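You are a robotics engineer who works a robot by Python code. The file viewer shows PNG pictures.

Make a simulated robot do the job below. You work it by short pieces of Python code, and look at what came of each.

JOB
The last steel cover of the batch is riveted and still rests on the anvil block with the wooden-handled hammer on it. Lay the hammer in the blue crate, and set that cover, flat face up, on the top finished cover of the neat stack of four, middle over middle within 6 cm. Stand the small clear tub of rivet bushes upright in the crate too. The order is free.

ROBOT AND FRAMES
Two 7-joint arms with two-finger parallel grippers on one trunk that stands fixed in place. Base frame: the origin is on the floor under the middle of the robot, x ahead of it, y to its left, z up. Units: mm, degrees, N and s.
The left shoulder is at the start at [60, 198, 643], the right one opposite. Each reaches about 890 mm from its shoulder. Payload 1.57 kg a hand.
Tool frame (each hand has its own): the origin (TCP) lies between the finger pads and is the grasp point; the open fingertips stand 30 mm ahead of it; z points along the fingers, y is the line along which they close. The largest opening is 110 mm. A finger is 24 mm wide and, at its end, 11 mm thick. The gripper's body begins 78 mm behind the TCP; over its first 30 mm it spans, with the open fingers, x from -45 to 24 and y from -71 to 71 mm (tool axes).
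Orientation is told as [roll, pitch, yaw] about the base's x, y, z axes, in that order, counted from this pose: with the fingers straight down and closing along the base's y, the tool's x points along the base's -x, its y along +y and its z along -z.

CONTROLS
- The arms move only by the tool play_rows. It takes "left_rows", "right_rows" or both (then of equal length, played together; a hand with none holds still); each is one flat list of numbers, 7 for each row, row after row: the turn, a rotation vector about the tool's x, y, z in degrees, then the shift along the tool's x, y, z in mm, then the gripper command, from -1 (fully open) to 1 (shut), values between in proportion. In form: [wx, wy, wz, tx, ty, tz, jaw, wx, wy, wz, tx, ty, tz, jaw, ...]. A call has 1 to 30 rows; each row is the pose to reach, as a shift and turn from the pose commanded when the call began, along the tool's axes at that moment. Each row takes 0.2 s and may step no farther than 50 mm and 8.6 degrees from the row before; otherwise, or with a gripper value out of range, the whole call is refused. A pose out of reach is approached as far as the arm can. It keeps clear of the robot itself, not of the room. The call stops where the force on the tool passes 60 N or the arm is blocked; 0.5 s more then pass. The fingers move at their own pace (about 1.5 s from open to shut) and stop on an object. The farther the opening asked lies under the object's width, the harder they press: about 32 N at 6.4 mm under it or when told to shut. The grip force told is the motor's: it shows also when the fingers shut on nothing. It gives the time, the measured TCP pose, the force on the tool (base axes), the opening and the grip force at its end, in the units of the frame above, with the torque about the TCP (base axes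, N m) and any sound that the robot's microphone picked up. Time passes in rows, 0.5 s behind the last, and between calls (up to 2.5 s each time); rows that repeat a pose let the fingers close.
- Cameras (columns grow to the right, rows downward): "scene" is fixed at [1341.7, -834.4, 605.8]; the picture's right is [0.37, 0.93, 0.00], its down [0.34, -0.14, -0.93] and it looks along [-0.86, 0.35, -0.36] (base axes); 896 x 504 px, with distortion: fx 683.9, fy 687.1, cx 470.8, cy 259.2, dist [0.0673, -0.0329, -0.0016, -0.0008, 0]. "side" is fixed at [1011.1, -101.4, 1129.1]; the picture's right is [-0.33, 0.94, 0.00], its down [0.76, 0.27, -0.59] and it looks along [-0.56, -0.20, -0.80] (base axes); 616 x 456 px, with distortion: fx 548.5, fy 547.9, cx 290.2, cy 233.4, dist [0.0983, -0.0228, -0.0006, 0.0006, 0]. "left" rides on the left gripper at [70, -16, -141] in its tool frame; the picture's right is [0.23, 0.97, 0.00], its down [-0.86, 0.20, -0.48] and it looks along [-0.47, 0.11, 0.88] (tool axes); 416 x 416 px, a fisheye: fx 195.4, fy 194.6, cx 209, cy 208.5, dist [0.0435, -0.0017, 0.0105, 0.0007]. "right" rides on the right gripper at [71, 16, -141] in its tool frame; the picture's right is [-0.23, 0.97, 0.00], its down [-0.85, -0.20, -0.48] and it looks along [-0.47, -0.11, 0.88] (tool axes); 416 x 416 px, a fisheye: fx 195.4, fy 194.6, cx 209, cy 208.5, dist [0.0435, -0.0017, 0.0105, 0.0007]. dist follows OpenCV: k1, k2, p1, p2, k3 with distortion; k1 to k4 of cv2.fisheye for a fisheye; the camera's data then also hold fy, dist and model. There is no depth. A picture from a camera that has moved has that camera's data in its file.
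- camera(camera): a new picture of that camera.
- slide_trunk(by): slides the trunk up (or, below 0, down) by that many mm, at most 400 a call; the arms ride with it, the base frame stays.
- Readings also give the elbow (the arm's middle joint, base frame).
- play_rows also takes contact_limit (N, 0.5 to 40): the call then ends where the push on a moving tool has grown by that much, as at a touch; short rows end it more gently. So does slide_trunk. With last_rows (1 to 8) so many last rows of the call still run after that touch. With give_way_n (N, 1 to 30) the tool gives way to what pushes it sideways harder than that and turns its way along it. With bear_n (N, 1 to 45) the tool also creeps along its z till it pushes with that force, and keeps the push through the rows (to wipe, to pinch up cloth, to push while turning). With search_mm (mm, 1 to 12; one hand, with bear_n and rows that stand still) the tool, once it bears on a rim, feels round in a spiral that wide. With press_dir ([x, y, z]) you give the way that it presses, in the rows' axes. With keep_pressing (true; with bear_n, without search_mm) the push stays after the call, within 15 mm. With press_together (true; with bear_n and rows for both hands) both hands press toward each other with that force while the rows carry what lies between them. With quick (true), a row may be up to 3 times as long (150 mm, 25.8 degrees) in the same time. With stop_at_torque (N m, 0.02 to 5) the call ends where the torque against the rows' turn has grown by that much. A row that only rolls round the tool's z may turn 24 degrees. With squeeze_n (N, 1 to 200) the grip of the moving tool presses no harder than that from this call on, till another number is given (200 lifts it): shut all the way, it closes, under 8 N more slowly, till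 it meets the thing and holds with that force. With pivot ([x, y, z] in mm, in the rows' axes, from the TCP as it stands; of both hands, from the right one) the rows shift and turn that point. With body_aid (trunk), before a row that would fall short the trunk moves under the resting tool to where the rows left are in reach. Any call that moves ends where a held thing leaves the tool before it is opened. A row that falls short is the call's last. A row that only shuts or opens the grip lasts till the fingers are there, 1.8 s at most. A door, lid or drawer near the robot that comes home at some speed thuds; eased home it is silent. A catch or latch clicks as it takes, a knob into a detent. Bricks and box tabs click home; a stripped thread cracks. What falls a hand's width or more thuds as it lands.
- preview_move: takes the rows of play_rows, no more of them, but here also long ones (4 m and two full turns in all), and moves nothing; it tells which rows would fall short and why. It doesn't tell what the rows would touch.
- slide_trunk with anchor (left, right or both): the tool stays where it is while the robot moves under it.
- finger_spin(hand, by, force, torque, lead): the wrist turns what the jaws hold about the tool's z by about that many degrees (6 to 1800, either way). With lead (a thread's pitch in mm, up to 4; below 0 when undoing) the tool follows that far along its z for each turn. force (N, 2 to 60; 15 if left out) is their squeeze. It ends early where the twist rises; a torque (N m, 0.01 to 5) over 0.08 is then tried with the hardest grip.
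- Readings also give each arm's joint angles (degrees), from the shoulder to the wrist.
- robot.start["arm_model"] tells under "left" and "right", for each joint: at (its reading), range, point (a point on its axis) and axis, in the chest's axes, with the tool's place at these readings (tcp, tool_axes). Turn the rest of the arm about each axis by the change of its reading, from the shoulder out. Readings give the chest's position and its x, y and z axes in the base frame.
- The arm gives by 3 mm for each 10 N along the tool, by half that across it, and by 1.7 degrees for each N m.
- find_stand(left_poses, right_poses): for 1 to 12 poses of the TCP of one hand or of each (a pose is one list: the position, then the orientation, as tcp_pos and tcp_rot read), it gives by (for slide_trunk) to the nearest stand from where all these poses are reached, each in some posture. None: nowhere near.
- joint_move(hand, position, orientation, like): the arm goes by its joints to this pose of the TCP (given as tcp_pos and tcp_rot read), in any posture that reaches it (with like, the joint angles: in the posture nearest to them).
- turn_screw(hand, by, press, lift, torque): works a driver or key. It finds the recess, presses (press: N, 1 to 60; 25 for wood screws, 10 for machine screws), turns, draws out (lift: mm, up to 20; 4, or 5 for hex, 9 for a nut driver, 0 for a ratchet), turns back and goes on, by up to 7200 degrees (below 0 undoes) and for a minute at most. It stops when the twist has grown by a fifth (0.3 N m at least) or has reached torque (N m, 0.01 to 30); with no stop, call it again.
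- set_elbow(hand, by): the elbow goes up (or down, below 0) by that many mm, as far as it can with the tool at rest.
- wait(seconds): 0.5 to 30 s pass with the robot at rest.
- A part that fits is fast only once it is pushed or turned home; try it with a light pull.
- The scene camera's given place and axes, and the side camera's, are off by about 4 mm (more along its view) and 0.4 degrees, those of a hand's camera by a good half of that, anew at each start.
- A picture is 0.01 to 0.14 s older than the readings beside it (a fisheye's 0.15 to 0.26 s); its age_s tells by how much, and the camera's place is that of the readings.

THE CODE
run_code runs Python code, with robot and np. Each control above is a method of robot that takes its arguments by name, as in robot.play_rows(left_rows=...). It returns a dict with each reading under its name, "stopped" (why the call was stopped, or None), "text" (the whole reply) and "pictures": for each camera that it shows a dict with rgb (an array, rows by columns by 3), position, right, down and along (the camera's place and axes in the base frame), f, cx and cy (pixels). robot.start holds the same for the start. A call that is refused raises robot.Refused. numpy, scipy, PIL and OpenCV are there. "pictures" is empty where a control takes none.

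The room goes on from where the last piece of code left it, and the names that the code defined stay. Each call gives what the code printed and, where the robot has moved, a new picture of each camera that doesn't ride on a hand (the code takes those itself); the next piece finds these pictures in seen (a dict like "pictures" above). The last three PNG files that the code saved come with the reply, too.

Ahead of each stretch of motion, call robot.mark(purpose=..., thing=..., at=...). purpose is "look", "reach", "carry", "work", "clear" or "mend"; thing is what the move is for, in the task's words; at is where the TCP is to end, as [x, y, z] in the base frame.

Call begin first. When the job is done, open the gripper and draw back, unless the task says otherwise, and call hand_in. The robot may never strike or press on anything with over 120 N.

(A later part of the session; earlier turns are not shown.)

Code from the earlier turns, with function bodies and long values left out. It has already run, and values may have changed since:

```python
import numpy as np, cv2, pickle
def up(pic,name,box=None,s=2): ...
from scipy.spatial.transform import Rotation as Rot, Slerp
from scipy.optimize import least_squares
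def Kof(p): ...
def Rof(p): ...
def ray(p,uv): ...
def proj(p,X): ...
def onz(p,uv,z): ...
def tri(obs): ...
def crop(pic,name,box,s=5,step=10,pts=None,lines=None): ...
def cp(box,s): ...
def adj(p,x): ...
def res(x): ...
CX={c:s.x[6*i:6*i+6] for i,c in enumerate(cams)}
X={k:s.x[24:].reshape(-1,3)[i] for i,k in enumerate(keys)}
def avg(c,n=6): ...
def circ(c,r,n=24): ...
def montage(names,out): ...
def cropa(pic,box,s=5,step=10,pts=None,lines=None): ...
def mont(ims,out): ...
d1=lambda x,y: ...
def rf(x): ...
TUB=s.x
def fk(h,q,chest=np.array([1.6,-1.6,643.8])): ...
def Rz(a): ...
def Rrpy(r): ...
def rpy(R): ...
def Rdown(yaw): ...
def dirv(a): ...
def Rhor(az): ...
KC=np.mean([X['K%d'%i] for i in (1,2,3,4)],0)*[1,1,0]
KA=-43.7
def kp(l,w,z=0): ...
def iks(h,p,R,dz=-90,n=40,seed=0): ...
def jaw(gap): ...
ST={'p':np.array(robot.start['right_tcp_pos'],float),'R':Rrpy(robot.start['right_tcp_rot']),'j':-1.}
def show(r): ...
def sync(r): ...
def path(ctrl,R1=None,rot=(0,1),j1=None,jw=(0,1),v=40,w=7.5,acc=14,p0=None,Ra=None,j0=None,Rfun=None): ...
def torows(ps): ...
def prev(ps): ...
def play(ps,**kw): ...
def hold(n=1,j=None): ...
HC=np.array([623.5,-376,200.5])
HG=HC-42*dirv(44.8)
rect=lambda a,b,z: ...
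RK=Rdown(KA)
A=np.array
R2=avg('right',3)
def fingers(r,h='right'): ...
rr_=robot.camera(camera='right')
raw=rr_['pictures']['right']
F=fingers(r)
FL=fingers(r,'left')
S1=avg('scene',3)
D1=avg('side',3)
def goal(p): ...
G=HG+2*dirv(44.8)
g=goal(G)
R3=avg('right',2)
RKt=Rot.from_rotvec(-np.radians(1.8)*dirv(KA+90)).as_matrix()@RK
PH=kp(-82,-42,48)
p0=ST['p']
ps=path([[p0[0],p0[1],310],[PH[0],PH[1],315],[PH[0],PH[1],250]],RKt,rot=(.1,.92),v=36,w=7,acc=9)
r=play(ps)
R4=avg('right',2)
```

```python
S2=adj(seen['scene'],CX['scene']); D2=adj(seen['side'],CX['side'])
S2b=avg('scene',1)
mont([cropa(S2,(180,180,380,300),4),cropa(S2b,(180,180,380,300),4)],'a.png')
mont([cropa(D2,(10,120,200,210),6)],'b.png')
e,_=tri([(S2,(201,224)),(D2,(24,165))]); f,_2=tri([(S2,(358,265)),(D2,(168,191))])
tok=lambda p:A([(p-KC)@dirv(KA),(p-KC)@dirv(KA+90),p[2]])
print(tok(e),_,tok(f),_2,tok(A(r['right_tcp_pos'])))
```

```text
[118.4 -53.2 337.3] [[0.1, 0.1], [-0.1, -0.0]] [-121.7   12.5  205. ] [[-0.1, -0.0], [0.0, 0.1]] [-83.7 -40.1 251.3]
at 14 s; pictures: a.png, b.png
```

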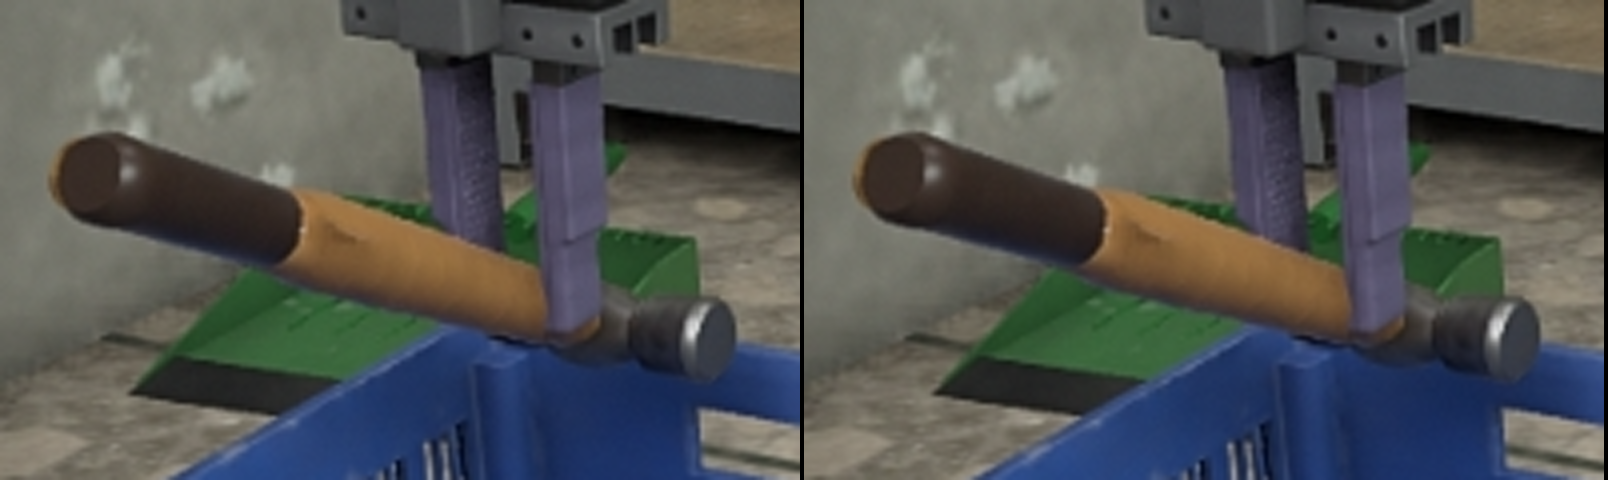

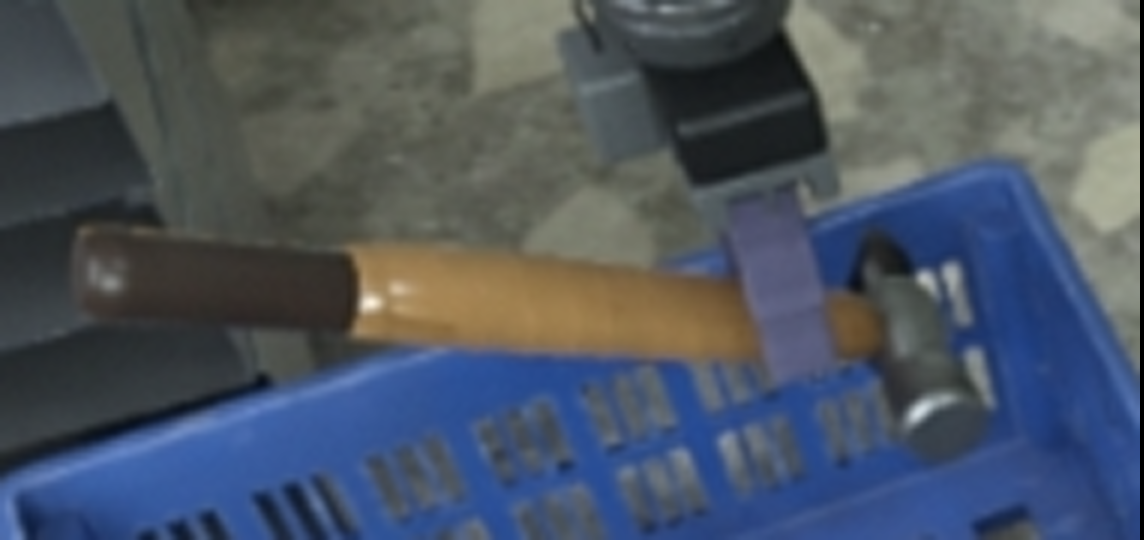

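```python
robot.mark(purpose='carry',thing='wooden-handled hammer',at=kp(-79,-40,52).tolist())
g=goal(kp(-84,-40,84))
r=play(path([g],v=34,acc=10))
ps=path([goal(kp(-80,-40,66)),goal(kp(-79,-40,51))],v=5,acc=5)
r=play(ps,contact_limit=11)
R5=avg('right',2)
mont([cropa(R5,(40,40,376,300),2),cropa(avg('side',2),(0,130,240,340),3)],'a.png')
mont([cropa(avg('scene',2),(110,240,470,504),3)],'b.png')
```

```text
time_s: 15.8
left_tcp_pos: [456.8, -68.5, 488.4]
left_tcp_rot: [0.1, 0.1, 0.0]
left_contact_force: [0.1, -0.1, 0.1]
left_torque: [-0.01, 0.01, 0.01]
left_finger_gap: 109.8
left_finger_force: 0.0
left_joint angles: [-48.5, 35.4, -14.2, 89.3, -8.5, 68.3, 40.0]
left_elbow: [205.1, 134.5, 820.4]
right_tcp_pos: [343.1, -690.5, 83.1]
right_tcp_rot: [-0.1, -1.8, -43.9]
right_contact_force: [0.4, 0.5, -7.0]
right_torque: [-0.1, 0.02, 0.03]
right_finger_gap: 29.9
right_finger_force: 31.7
right_joint angles: [56.1, 66.2, -13.5, 55.4, 4.4, 39.6, -18.8]
right_elbow: [220.2, -465.5, 556.0]
right joints allow a turn about the tool's z of: [210.0, -170.0]
trunk travel left (down, up): [-3.0, 587.0]
chest position: [-0.4, -1.4, 554.8]
chest axes: [[1.0, 0.0, -0.0017], [0.0, 1.0, 0.0024], [0.0017, -0.0024, 1.0]]
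aim [ 343.9 -691.5   82.7] [  0.   -1.8 -43.7]
time_s: 17.7
left_tcp_pos: [456.8, -68.5, 488.4]
left_tcp_rot: [0.1, 0.1, 0.0]
left_contact_force: [-0.2, 0.2, -0.2]
left_torque: [-0.03, 0.0, 0.02]
left_finger_gap: 109.8
left_finger_force: 0.1
left_joint angles: [-48.5, 35.4, -14.2, 89.3, -8.5, 68.3, 40.0]
left_elbow: [205.1, 134.5, 820.4]
right_tcp_pos: [347.8, -691.5, 53.2]
right_tcp_rot: [-0.1, -1.6, -43.8]
right_contact_force: [2.2, -1.8, -2.5]
right_torque: [0.0, 0.1, 0.01]
right_finger_gap: 29.9
right_finger_force: 31.8
right_joint angles: [57.2, 73.3, -13.3, 46.4, 4.5, 41.6, -18.2]
right_elbow: [218.9, -463.7, 516.9]
right joints allow a turn about the tool's z of: [210.0, -170.0]
trunk travel left (down, up): [-3.0, 587.0]
chest position: [-0.4, -1.2, 554.8]
chest axes: [[1.0, 0.0, -0.0016], [0.0, 1.0, 0.002], [0.0016, -0.002, 1.0]]
aim [ 348.4 -693.4   50.6] [  0.   -1.8 -43.7]
at 18 s; pictures: scene, side, a.png, b.png
```

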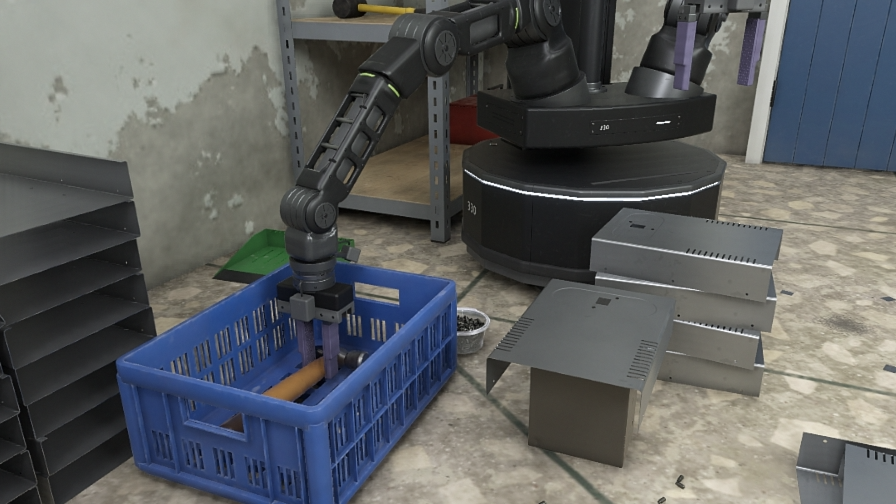

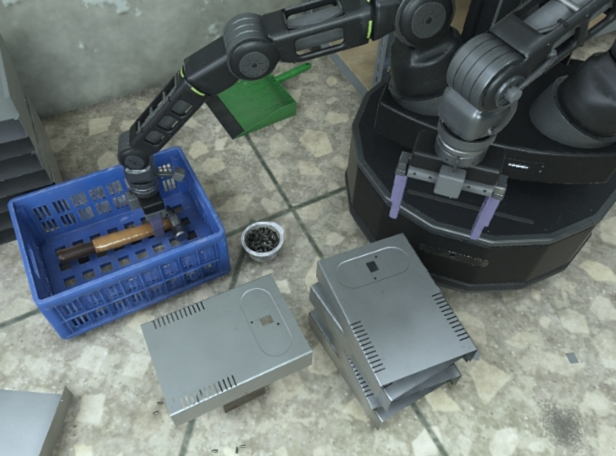

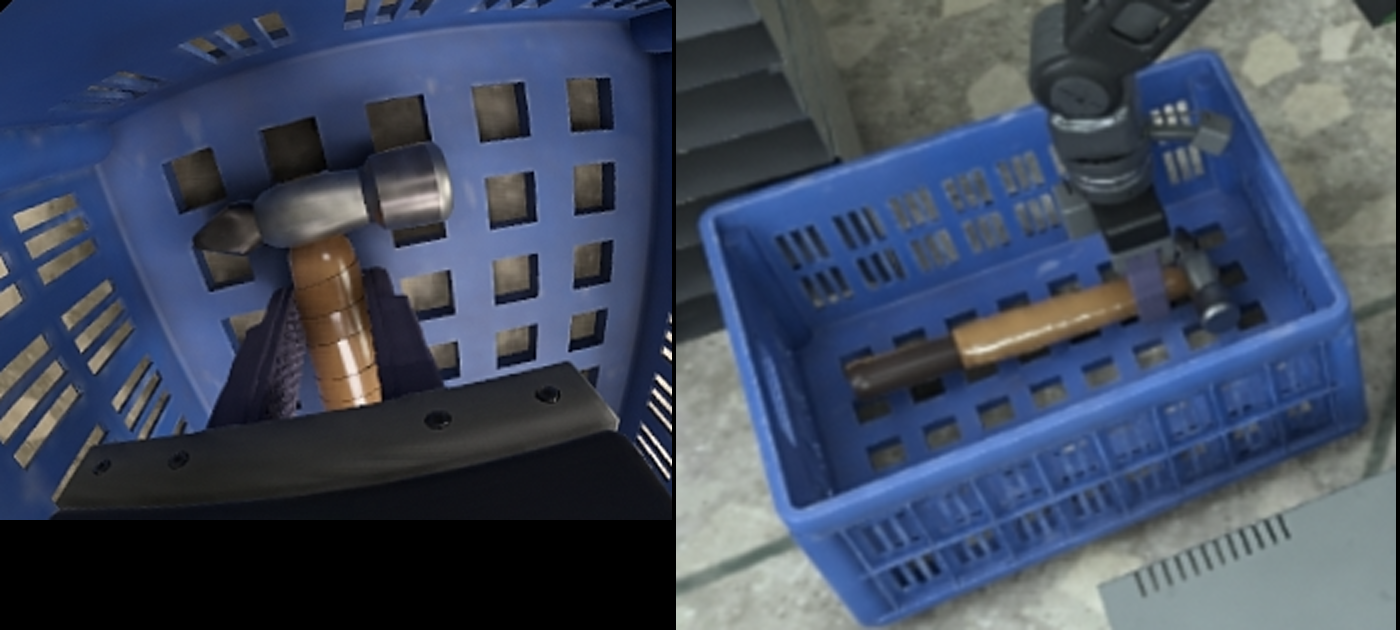

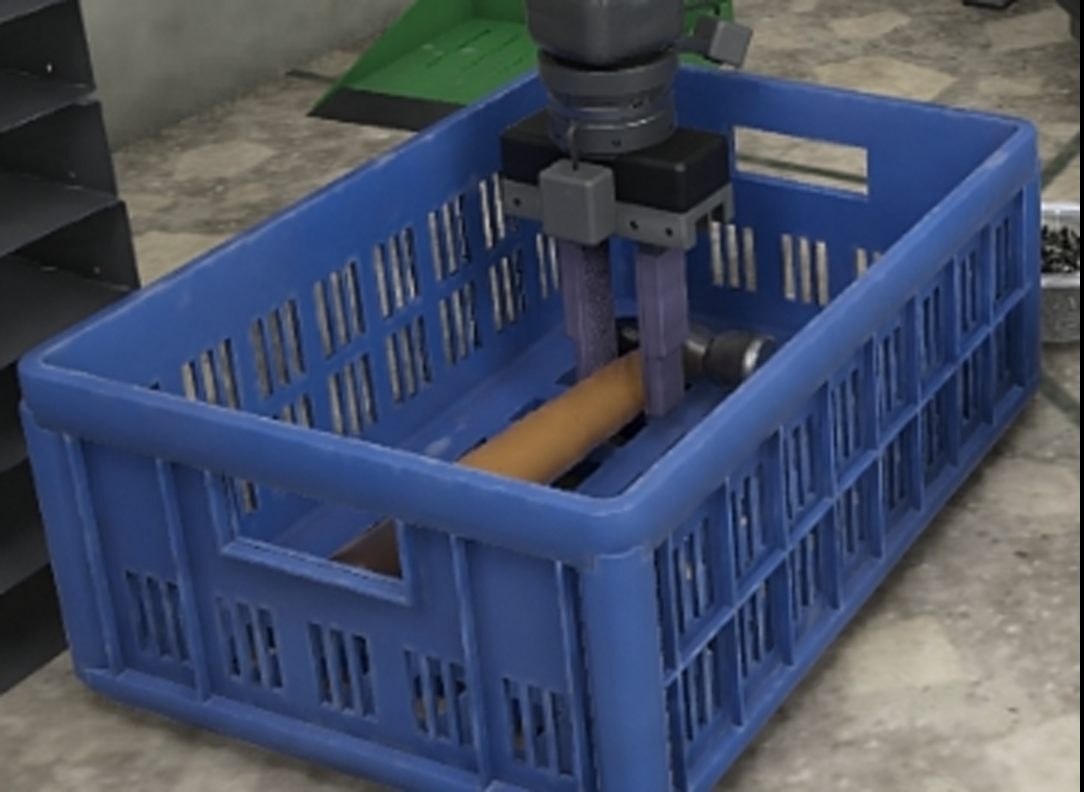

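```python
D3=adj(seen['side'],CX['side'])
for z in (28,35,45,55,65): print(z,tok(onz(D3,(57.5,256.5),z)))
print(tok(onz(D3,(181.3,236),31)))
```

```text
28 [157.4 -67.   28. ]
35 [156.4 -61.3  35. ]
45 [154.9 -53.   45. ]
55 [153.4 -44.7  55. ]
65 [151.9 -36.4  65. ]
[-123.8    9.3   31. ]
at 18 s; pictures: none, as the robot has not moved
```

```python
p0=ST['p'].copy(); pl=p0+[0,0,-4]
robot.mark(purpose='clear',thing='wooden-handled hammer',at=(pl+[0,0,60]).tolist())
ps=[(pl,ST['R'],1.0),(pl,ST['R'],jaw(54))]
r=play(ps)
T0=A([TUB[0],TUB[1],108.])
robot.mark(purpose='reach',thing='small clear tub of rivet bushes',at=[float(TUB[0]),float(TUB[1]),45.])
g=T0+[0.5,-1.5,-1]
ps=path([[p0[0],p0[1],150],[p0[0],p0[1],262],[g[0],g[1],262],[g[0],g[1],170],g],Rdown(0),rot=(.25,.8),j1=-1,jw=(.25,.6),v=42,acc=12)
print(len(ps)); print(np.array([tok(p[0]) for p in ps])); prev(ps)
PS=ps
```

```text
time_s: 18.8
left_tcp_pos: [456.8, -68.4, 488.3]
left_tcp_rot: [0.1, 0.1, 0.0]
left_contact_force: [-0.6, 0.4, 0.0]
left_torque: [0.02, 0.03, -0.01]
left_finger_gap: 109.8
left_finger_force: 0.1
left_joint angles: [-48.5, 35.4, -14.2, 89.3, -8.5, 68.3, 40.0]
left_elbow: [203.9, 136.3, 823.2]
right_tcp_pos: [346.3, -692.3, 48.0]
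right_tcp_rot: [-0.1, -1.6, -43.8]
right_contact_force: [0.2, 0.2, 0.6]
right_torque: [0.0, 0.02, 0.01]
right_finger_gap: 54.3
right_finger_force: 0.1
right_joint angles: [57.5, 74.5, -13.3, 44.9, 4.5, 42.0, -18.2]
right_elbow: [216.8, -460.2, 510.6]
right joints allow a turn about the tool's z of: [210.0, -170.0]
trunk travel left (down, up): [-3.0, 587.0]
chest position: [-0.5, -1.1, 554.8]
chest axes: [[1.0, -0.0001, -0.0015], [0.0001, 1.0, 0.0019], [0.0015, -0.0019, 1.0]]
aim [ 348.4 -693.4   46.6] [  0.   -1.8 -43.7]
18
[[ -77.7  -40.2   52.1]
 [ -77.7  -40.2   68.7]
 [ -77.7  -40.2   96.3]
 [ -77.7  -40.2  134.3]
 [ -77.7  -40.2  174.5]
 [ -78.4  -39.7  214.8]
 [ -98.9  -25.2  244.6]
 [-130.1   -3.   256.8]
 [-162.7   20.1  261.3]
 [-195.5   43.4  261.9]
 [-228.3   66.7  259.7]
 [-260.7   89.6  252.9]
 [-288.9  109.7  233.6]
 [-293.9  113.2  194.7]
 [-293.9  113.2  156.7]
 [-293.9  113.2  129.1]
 [-293.9  113.2  112.5]
 [-293.9  113.2  107. ]]
18 every row is in reach
at 19 s; pictures: scene, side
```

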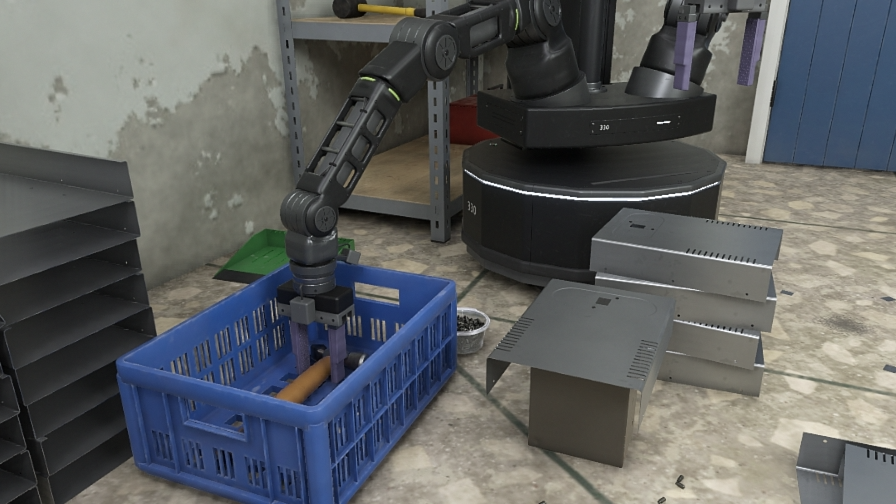

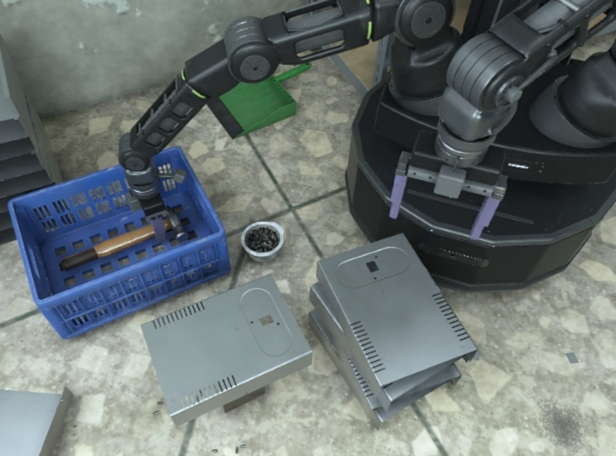

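```python
r=play(PS); r6=r
R6=avg('right',4); S6=avg('scene',3); D6=avg('side',3)
F=fingers(r)
mont([cropa(R6,(90,70,330,290),5,lines=F+[circ(TUB[:3],51.5)])],'a.png')
mont([cropa(R6,(90,70,330,290),5)],'b.png')
mont([cropa(S6,(410,250,530,370),6,lines=F),cropa(D6,(210,170,310,280),6,lines=F)],'c.png')
```

```text
time_s: 23.0
left_tcp_pos: [456.8, -68.4, 488.4]
left_tcp_rot: [0.1, 0.1, 0.0]
left_contact_force: [0.3, 0.2, -0.5]
left_torque: [0.01, -0.01, 0.02]
left_finger_gap: 109.8
left_finger_force: 0.1
left_joint angles: [-48.5, 35.5, -14.2, 89.2, -8.5, 68.4, 40.0]
left_elbow: [203.9, 136.3, 823.2]
right_tcp_pos: [297.6, -430.1, 108.3]
right_tcp_rot: [-0.1, 0.2, 0.2]
right_contact_force: [0.0, -0.2, -0.6]
right_torque: [0.0, 0.01, 0.01]
right_finger_gap: 110.2
right_finger_force: 0.0
right_joint angles: [33.2, 45.7, -18.6, 119.1, -23.7, 2.6, -21.4]
right_elbow: [256.2, -396.4, 685.3]
right joints allow a turn about the tool's z of: [290.0, -200.0]
trunk travel left (down, up): [-3.0, 587.0]
chest position: [1.4, -0.4, 555.2]
chest axes: [[1.0, 0.0, -0.0015], [0.0, 1.0, 0.0013], [0.0015, -0.0013, 1.0]]
aim [ 298.1 -433.3  107. ] [0. 0. 0.]
at 23 s; pictures: scene, side, a.png, b.png, c.png
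```

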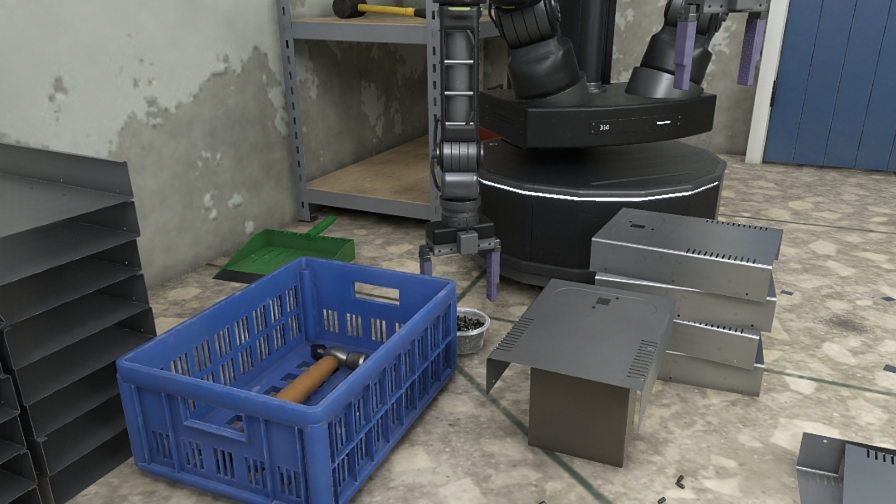

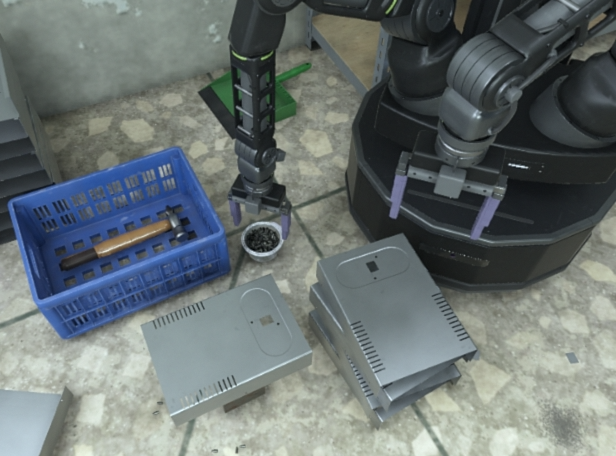

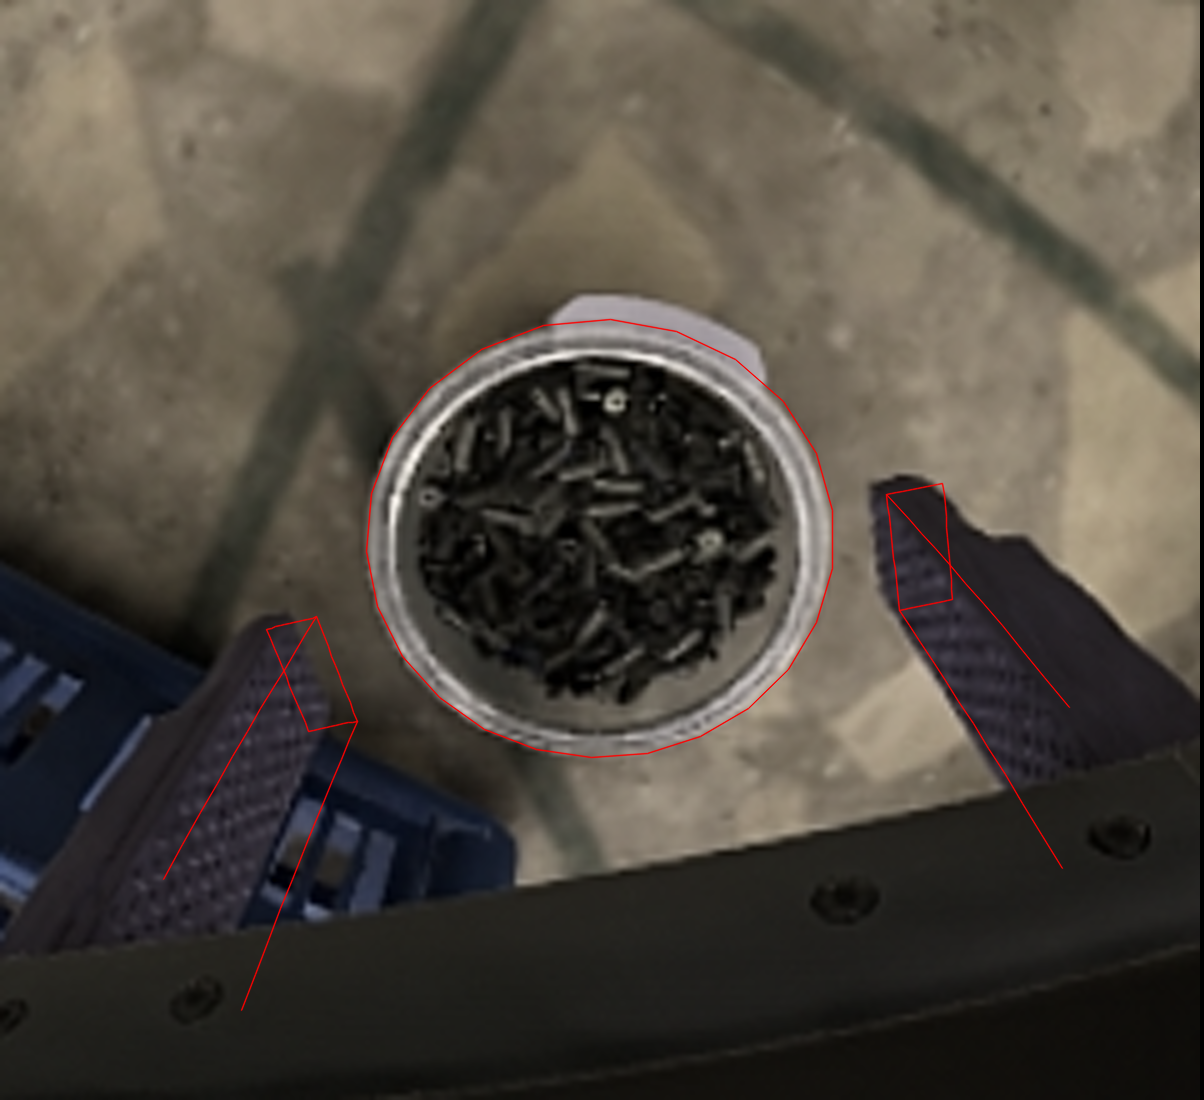

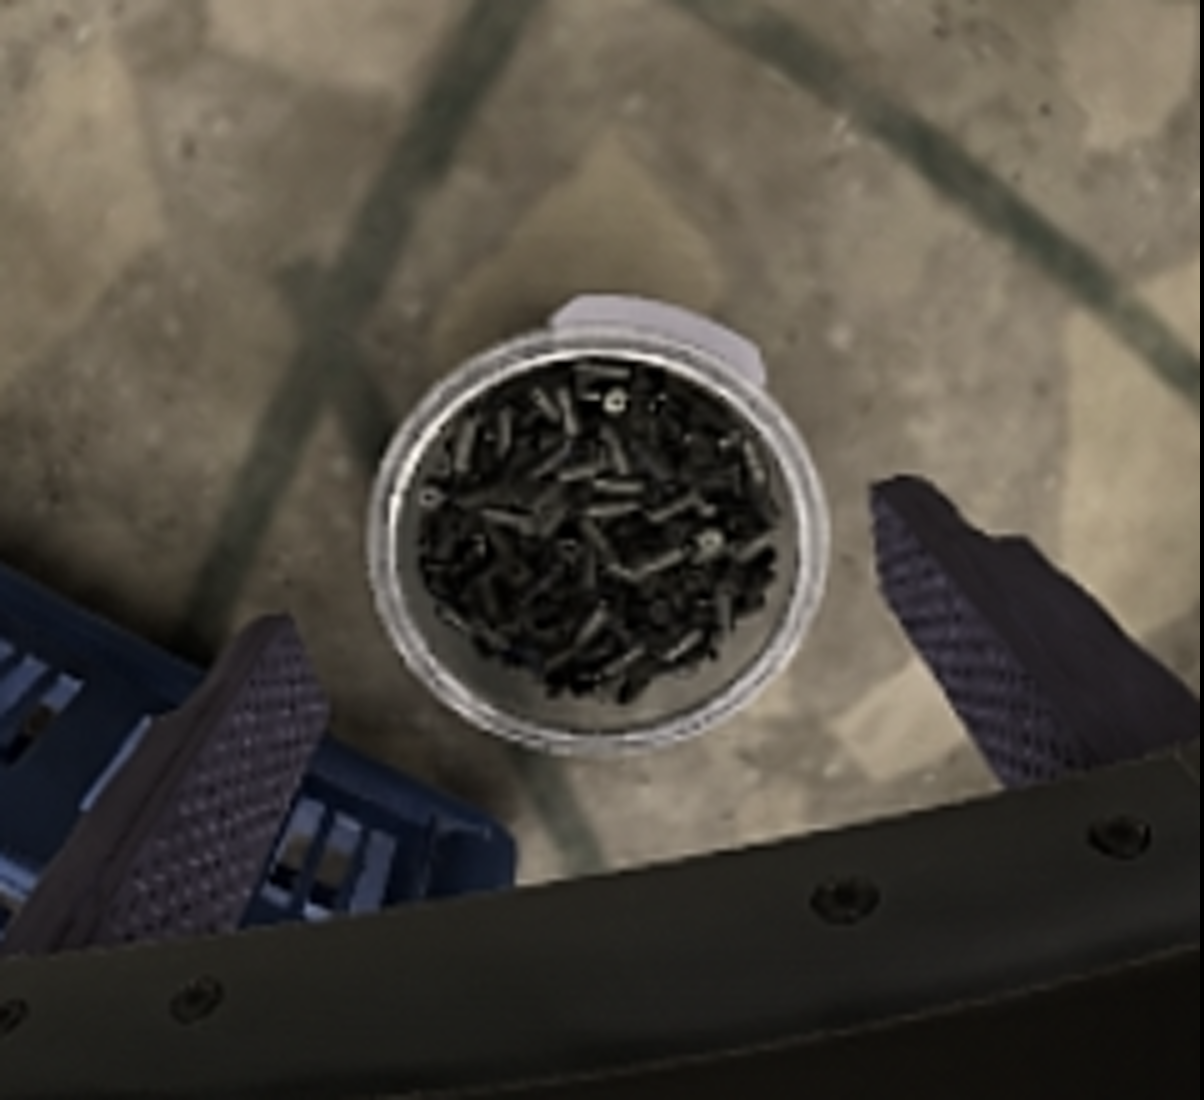

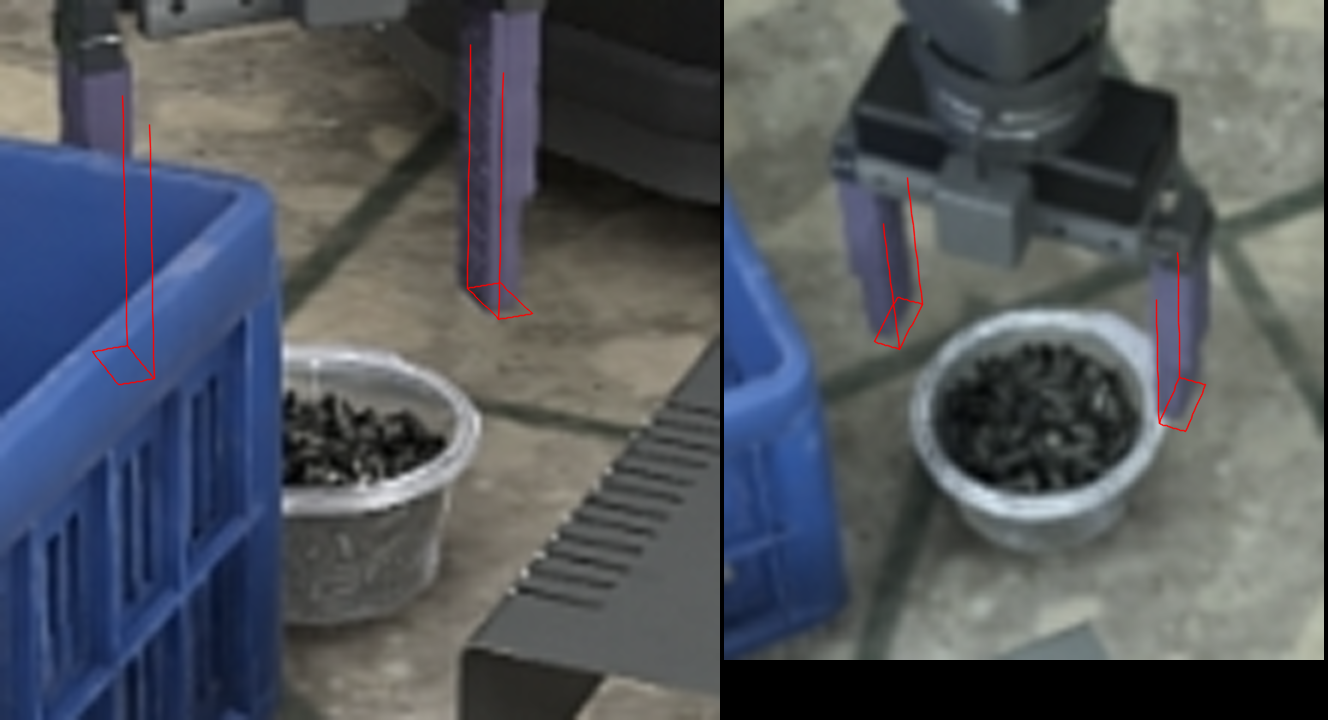

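```python
c6=cp((90,70),5); zt=r['right_tcp_pos'][2]-30
fp=np.array([onz(R6,c6(*q),zt) for q in [(291,614),(332,717),(869,482),(880,592)]]); print(fp,fp.mean(0))
for z in (44,47,50):
    pts=np.array([onz(R6,c6(*q),z) for q in [(368,545),(831,535),(600,756),(440,700),(765,688),(430,390),(520,333),(795,420)]])
    s=least_squares(lambda x:np.hypot(pts[:,0]-x[0],pts[:,1]-x[1])-x[2],[297,-432,50]); print(z,s.x,s.fun.round(1))
```

```text
[[ 284.  -490.2   78.3]
 [ 307.8 -490.1   78.3]
 [ 282.5 -378.    78.3]
 [ 304.7 -378.4   78.3]] [ 294.7 -434.2   78.3]
44 [ 298.9 -432.3   52. ] [-0.4  0.   0.   0.5 -0.5 -0.2  0.1  0.3]
47 [ 297.8 -432.1   51.3] [-0.4  0.   0.   0.5 -0.5 -0.2  0.1  0.3]
50 [ 296.7 -431.8   50.5] [-0.4  0.   0.   0.5 -0.4 -0.2  0.1  0.3]
at 23 s; pictures: none, as the robot has not moved
```

```python
g=ST['p']+[3.0,2.1,45-108.3]
robot.mark(purpose='reach',thing='small clear tub of rivet bushes',at=[300.6,-428.,45.])
ps=[(g+[0,0,dz],ST['R'],-1.) for dz in (50,38,25,12,0)]
r=play(ps,contact_limit=4)
if not r['stopped']:
    R7=avg('right',1)
    r=play(hold(1,1.0),squeeze_n=16)
R8=avg('right',2)
mont([cropa(R8,(90,70,330,290),3),cropa(avg('scene',2),(410,260,530,370),6)],'a.png')
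```

```text
time_s: 26.1
left_tcp_pos: [456.8, -68.4, 488.4]
left_tcp_rot: [0.1, 0.1, 0.0]
left_contact_force: [-0.8, 0.4, -0.3]
left_torque: [-0.02, -0.02, -0.04]
left_finger_gap: 109.8
left_finger_force: 0.1
left_joint angles: [-48.5, 35.5, -14.2, 89.2, -8.6, 68.4, 40.0]
left_elbow: [203.9, 136.3, 823.2]
right_tcp_pos: [299.5, -428.5, 46.6]
right_tcp_rot: [-0.1, 0.2, 0.2]
right_contact_force: [-0.2, -0.7, 0.0]
right_torque: [0.0, 0.0, 0.0]
right_finger_gap: 110.2
right_finger_force: 0.0
right_joint angles: [35.4, 57.4, -17.9, 110.9, -22.9, -1.1, -20.6]
right_elbow: [279.9, -404.1, 628.2]
right joints allow a turn about the tool's z of: [340.0, -250.0]
trunk travel left (down, up): [-3.0, 587.0]
chest position: [1.4, -0.4, 555.2]
chest axes: [[1.0, 0.0, -0.0015], [0.0, 1.0, 0.0013], [0.0015, -0.0013, 1.0]]
aim [ 301.1 -431.2   43.7] [0. 0. 0.]
time_s: 27.5
left_tcp_pos: [456.7, -68.5, 488.4]
left_tcp_rot: [0.1, 0.1, 0.0]
left_contact_force: [-0.2, 0.3, -0.3]
left_mean force: [-0.06, 0.12, 0.03]
left_torque: [0.01, 0.04, 0.01]
left_finger_gap: 109.8
left_finger_force: 0.0
left_joint angles: [-48.5, 35.5, -14.2, 89.2, -8.6, 68.4, 40.0]
left_elbow: [203.9, 136.3, 823.2]
right_tcp_pos: [299.8, -429.7, 46.7]
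right_tcp_rot: [0.0, 0.1, 0.2]
right_contact_force: [0.0, -0.2, -0.2]
right_mean force: [0.32, 0.98, 0.12]
right_torque: [0.28, -0.06, -0.04]
right_finger_gap: 97.9
right_finger_force: 15.2
right_joint angles: [35.7, 57.3, -17.6, 110.8, -23.0, -0.9, -20.7]
right_elbow: [278.4, -405.6, 627.1]
right joints allow a turn about the tool's z of: [340.0, -250.0]
trunk travel left (down, up): [-3.0, 587.0]
chest position: [1.4, -0.5, 555.2]
chest axes: [[1.0, 0.0, -0.0015], [0.0, 1.0, 0.0014], [0.0015, -0.0014, 1.0]]
aim [ 301.1 -431.2   43.7] [0. 0. 0.]
at 28 s; pictures: scene, side, a.png
```

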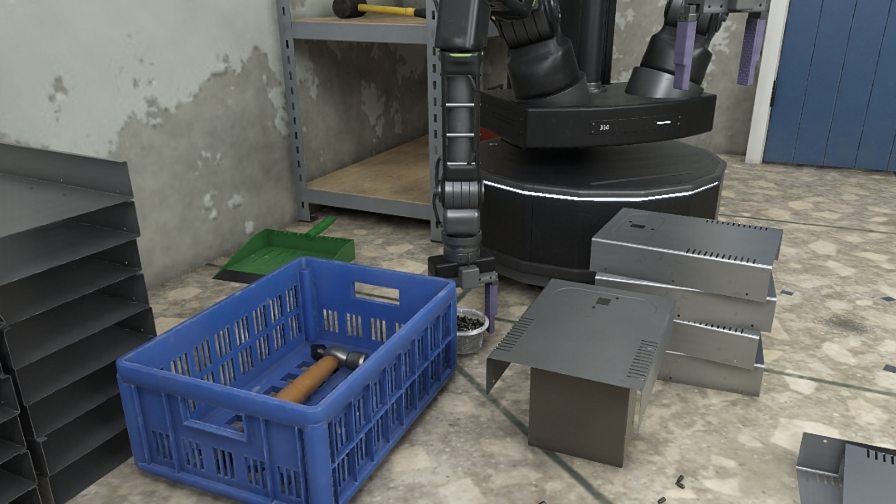

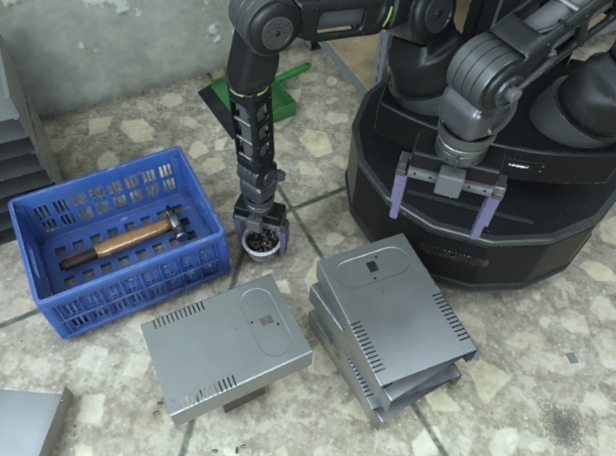

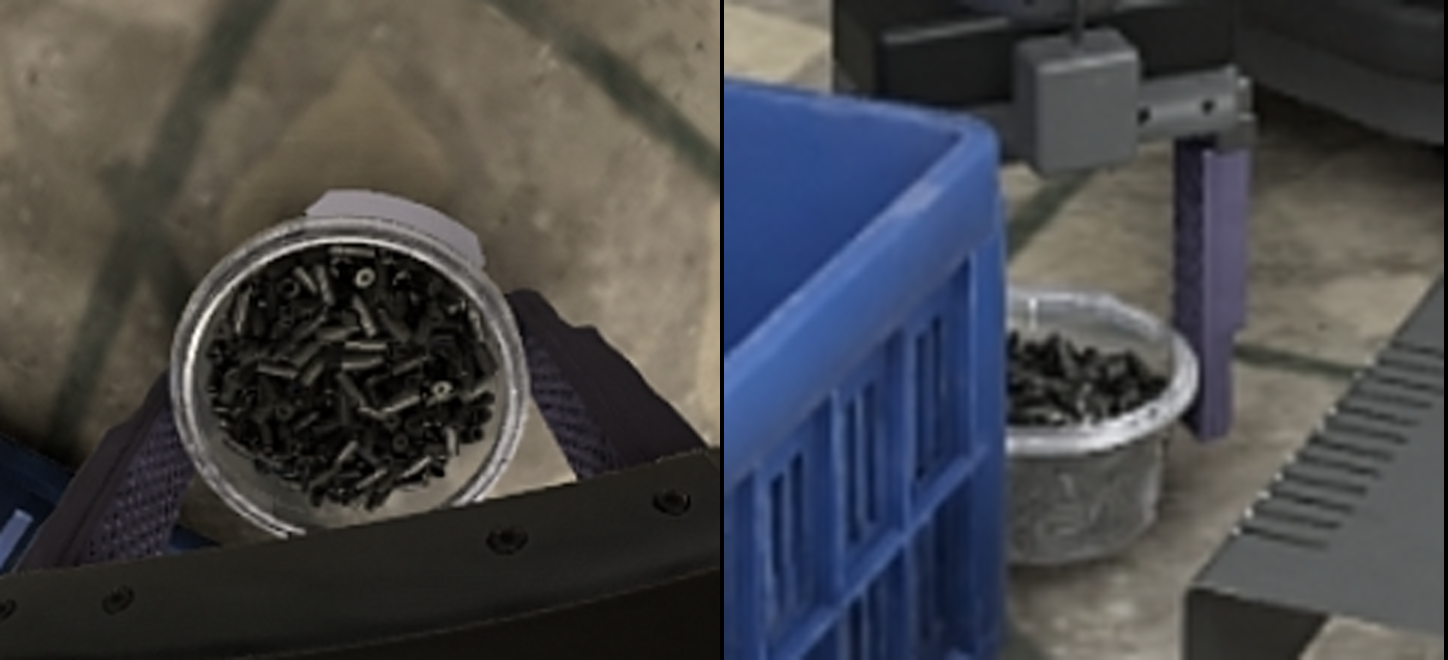

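```python
TP=kp(-48,59,59.5)
robot.mark(purpose='carry',thing='small clear tub of rivet bushes',at=TP.tolist())
p0=ST['p'].copy(); g=TP+[1,-2,0]
ps=path([[p0[0],p0[1],160],[p0[0],p0[1],275],[g[0],g[1],275],[g[0],g[1],215]],Rdown(KA+90),rot=(.33,.9),v=32,w=6.5,acc=8)
print(len(ps)); print(np.array([tok(p[0]) for p in ps])); pr=prev(ps)
assert 'every row' in pr['text']
r=play(ps)
R9=avg('right',2)
mont([cropa(R9,(0,0,416,330),3,lines=[rect(190,138,171),circ(kp(-48,59,13),52)])],'a.png')
```

```text
20
[[-293.1  116.8   47.4]
 [-293.1  116.8   58.4]
 [-293.1  116.8   76.7]
 [-293.1  116.8  102.4]
 [-293.1  116.8  132.9]
 [-293.1  116.8  163.6]
 [-293.1  116.8  194.2]
 [-292.6  116.6  224.9]
 [-277.9  113.2  250.8]
 [-251.6  106.9  264.8]
 [-222.6  100.1  271.6]
 [-193.8   93.2  274.4]
 [-164.5   86.3  275. ]
 [-134.7   79.3  273.6]
 [-105.2   72.3  269.3]
 [ -77.    65.6  260.1]
 [ -56.7   60.8  245.3]
 [ -47.9   58.7  229.5]
 [ -46.    58.3  218.7]
 [ -45.9   58.2  215. ]]
20 every row is in reach
time_s: 31.9
left_tcp_pos: [456.8, -68.5, 488.3]
left_tcp_rot: [0.1, 0.1, 0.0]
left_contact_force: [-1.4, 0.2, 0.5]
left_torque: [0.01, 0.0, -0.01]
left_finger_gap: 109.8
left_finger_force: 0.1
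left_joint angles: [-48.5, 35.3, -14.2, 89.4, -8.6, 68.3, 40.0]
left_elbow: [201.7, 137.4, 823.6]
right_tcp_pos: [438.8, -643.6, 215.1]
right_tcp_rot: [0.1, 0.0, 46.1]
right_contact_force: [-0.7, 0.6, -9.0]
right_torque: [0.02, -0.01, -0.03]
right_finger_gap: 97.7
right_finger_force: 14.4
right_joint angles: [50.2, 51.7, 0.5, 61.5, -16.8, 52.3, -87.3]
right_elbow: [231.0, -443.7, 638.6]
right joints allow a turn about the tool's z of: [290.0, -100.0]
trunk travel left (down, up): [-3.0, 587.0]
chest position: [1.5, -2.0, 554.0]
chest axes: [[1.0, 0.0, -0.0021], [0.0, 1.0, 0.0025], [0.0021, -0.0025, 1.0]]
aim [ 439.4 -644.3  215. ] [ 0.   0.  46.3]
at 32 s; pictures: scene, side, a.png
```

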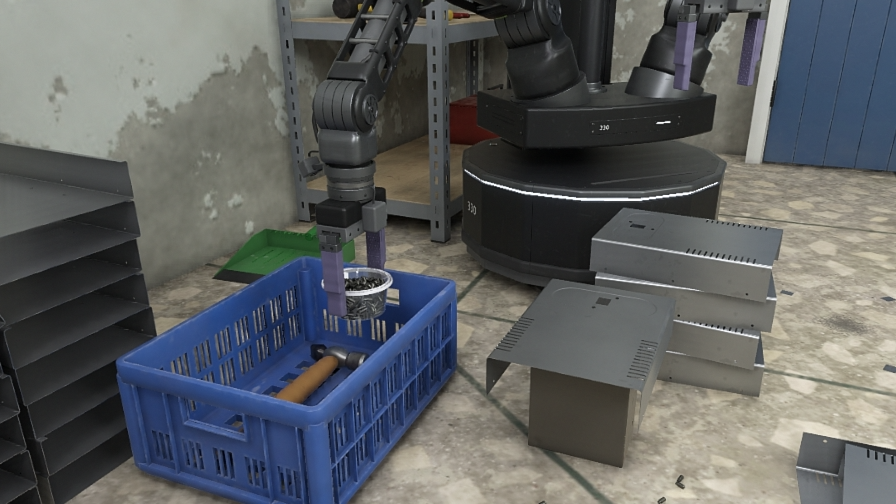

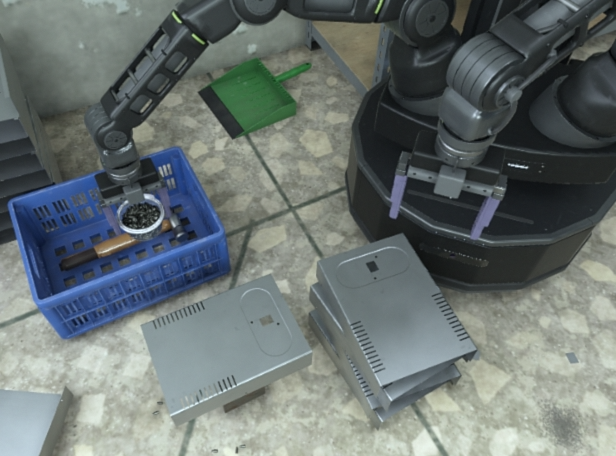

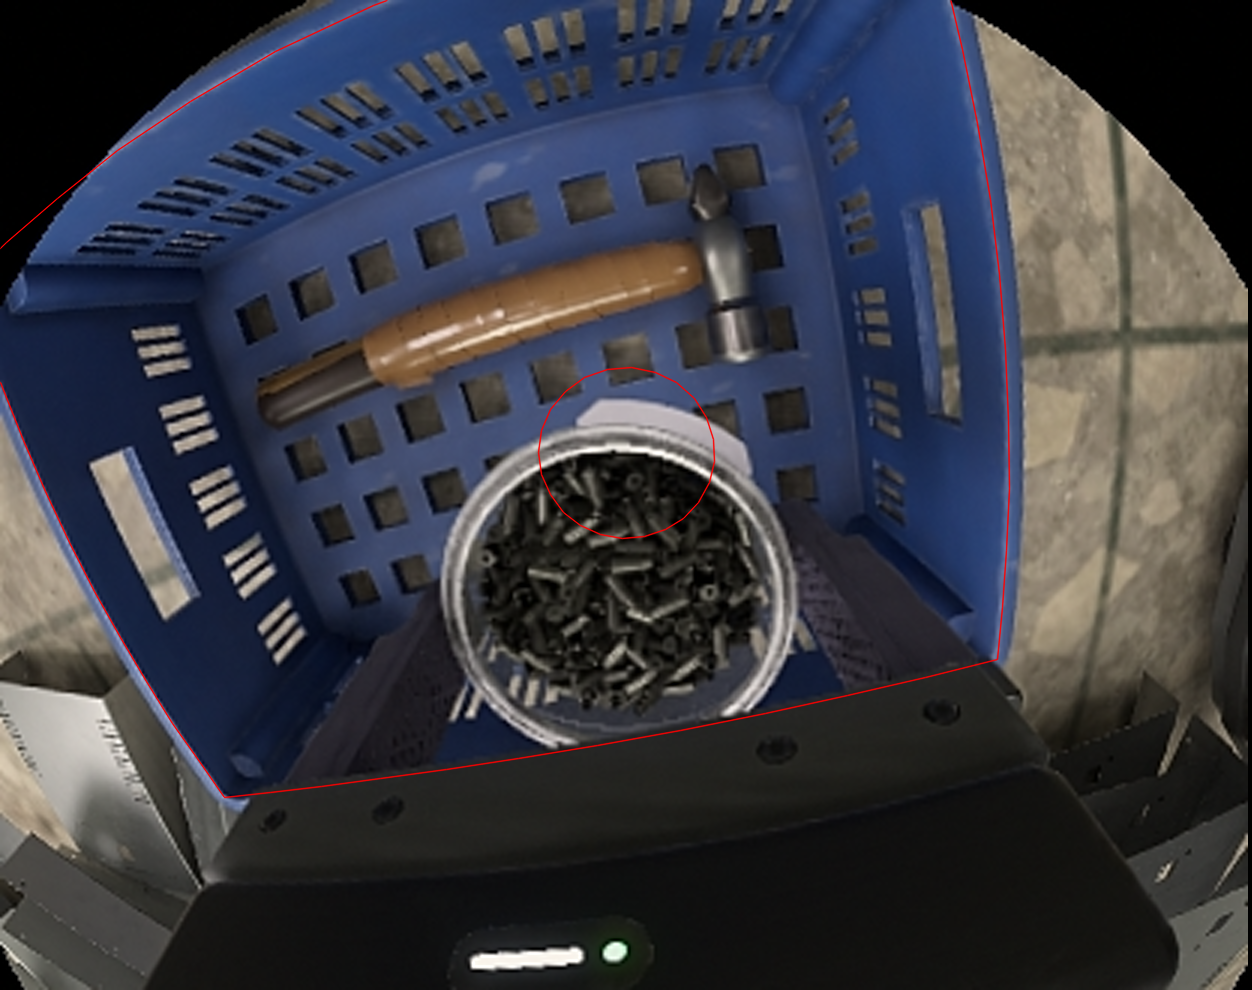

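```python
robot.mark(purpose='carry',thing='small clear tub of rivet bushes',at=TP.tolist())
p0=ST['p'].copy()
ps=path([[p0[0],p0[1],70]],v=28,acc=8); pr=prev(ps+[(A([p0[0],p0[1],54]),ST['R'],1.)]); assert 'every row' in pr['text']
r=play(ps,squeeze_n=21)
r=play([(A([p0[0],p0[1],z]),ST['R'],1.) for z in (66,63,60,57,54)],contact_limit=7)
R10=avg('right',2)
mont([cropa(R10,(40,40,376,300),2),cropa(avg('side',2),(0,130,240,340),3)],'a.png')
```

```text
10 every row is in reach
time_s: 33.9
left_tcp_pos: [456.8, -68.5, 488.3]
left_tcp_rot: [0.1, 0.1, 0.0]
left_contact_force: [0.2, 0.3, 0.9]
left_torque: [0.0, 0.0, 0.01]
left_finger_gap: 109.8
left_finger_force: 0.1
left_joint angles: [-48.5, 35.3, -14.2, 89.4, -8.6, 68.3, 40.0]
left_elbow: [203.2, 141.3, 827.1]
right_tcp_pos: [438.6, -642.0, 69.8]
right_tcp_rot: [0.2, 0.0, 46.1]
right_contact_force: [-0.2, -0.5, -9.6]
right_torque: [-0.01, 0.02, 0.01]
right_finger_gap: 97.0
right_finger_force: 17.0
right_joint angles: [53.0, 76.3, 0.7, 39.0, -16.7, 49.7, -89.9]
right_elbow: [243.5, -443.0, 506.6]
right joints allow a turn about the tool's z of: [280.0, -90.0]
trunk travel left (down, up): [-3.0, 587.0]
chest position: [1.5, -2.0, 554.0]
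chest axes: [[1.0, 0.0, -0.0022], [0.0, 1.0, 0.0025], [0.0022, -0.0025, 1.0]]
aim [ 439.4 -644.3   70. ] [ 0.   0.  46.3]
time_s: 35.6
left_tcp_pos: [456.9, -68.6, 488.2]
left_tcp_rot: [0.1, 0.1, 0.0]
left_contact_force: [0.5, -1.1, -0.2]
left_torque: [-0.04, 0.02, 0.01]
left_finger_gap: 109.8
left_finger_force: 0.0
left_joint angles: [-48.5, 35.4, -14.2, 89.3, -8.6, 68.3, 40.0]
left_elbow: [205.9, 136.8, 823.5]
right_tcp_pos: [437.8, -643.9, 58.8]
right_tcp_rot: [0.2, 0.1, 45.9]
right_contact_force: [0.1, 0.5, -6.7]
right_torque: [0.04, 0.05, -0.01]
right_finger_gap: 97.0
right_finger_force: 17.3
right_joint angles: [53.2, 79.3, 0.8, 35.0, -16.5, 50.8, -90.4]
right_elbow: [244.6, -441.5, 490.9]
right joints allow a turn about the tool's z of: [280.0, -90.0]
trunk travel left (down, up): [-4.0, 586.0]
chest position: [1.4, -1.8, 554.0]
chest axes: [[1.0, 0.0, -0.002], [0.0, 1.0, 0.0023], [0.002, -0.0023, 1.0]]
stopped in row 5 (right hand): the force on the tool changed by as much as was asked; the commanded pose now lies on the row's line, as far along as the tool got
aim [ 439.4 -644.3   54. ] [ 0.   0.  46.3]
at 36 s; pictures: scene, side, a.png
```

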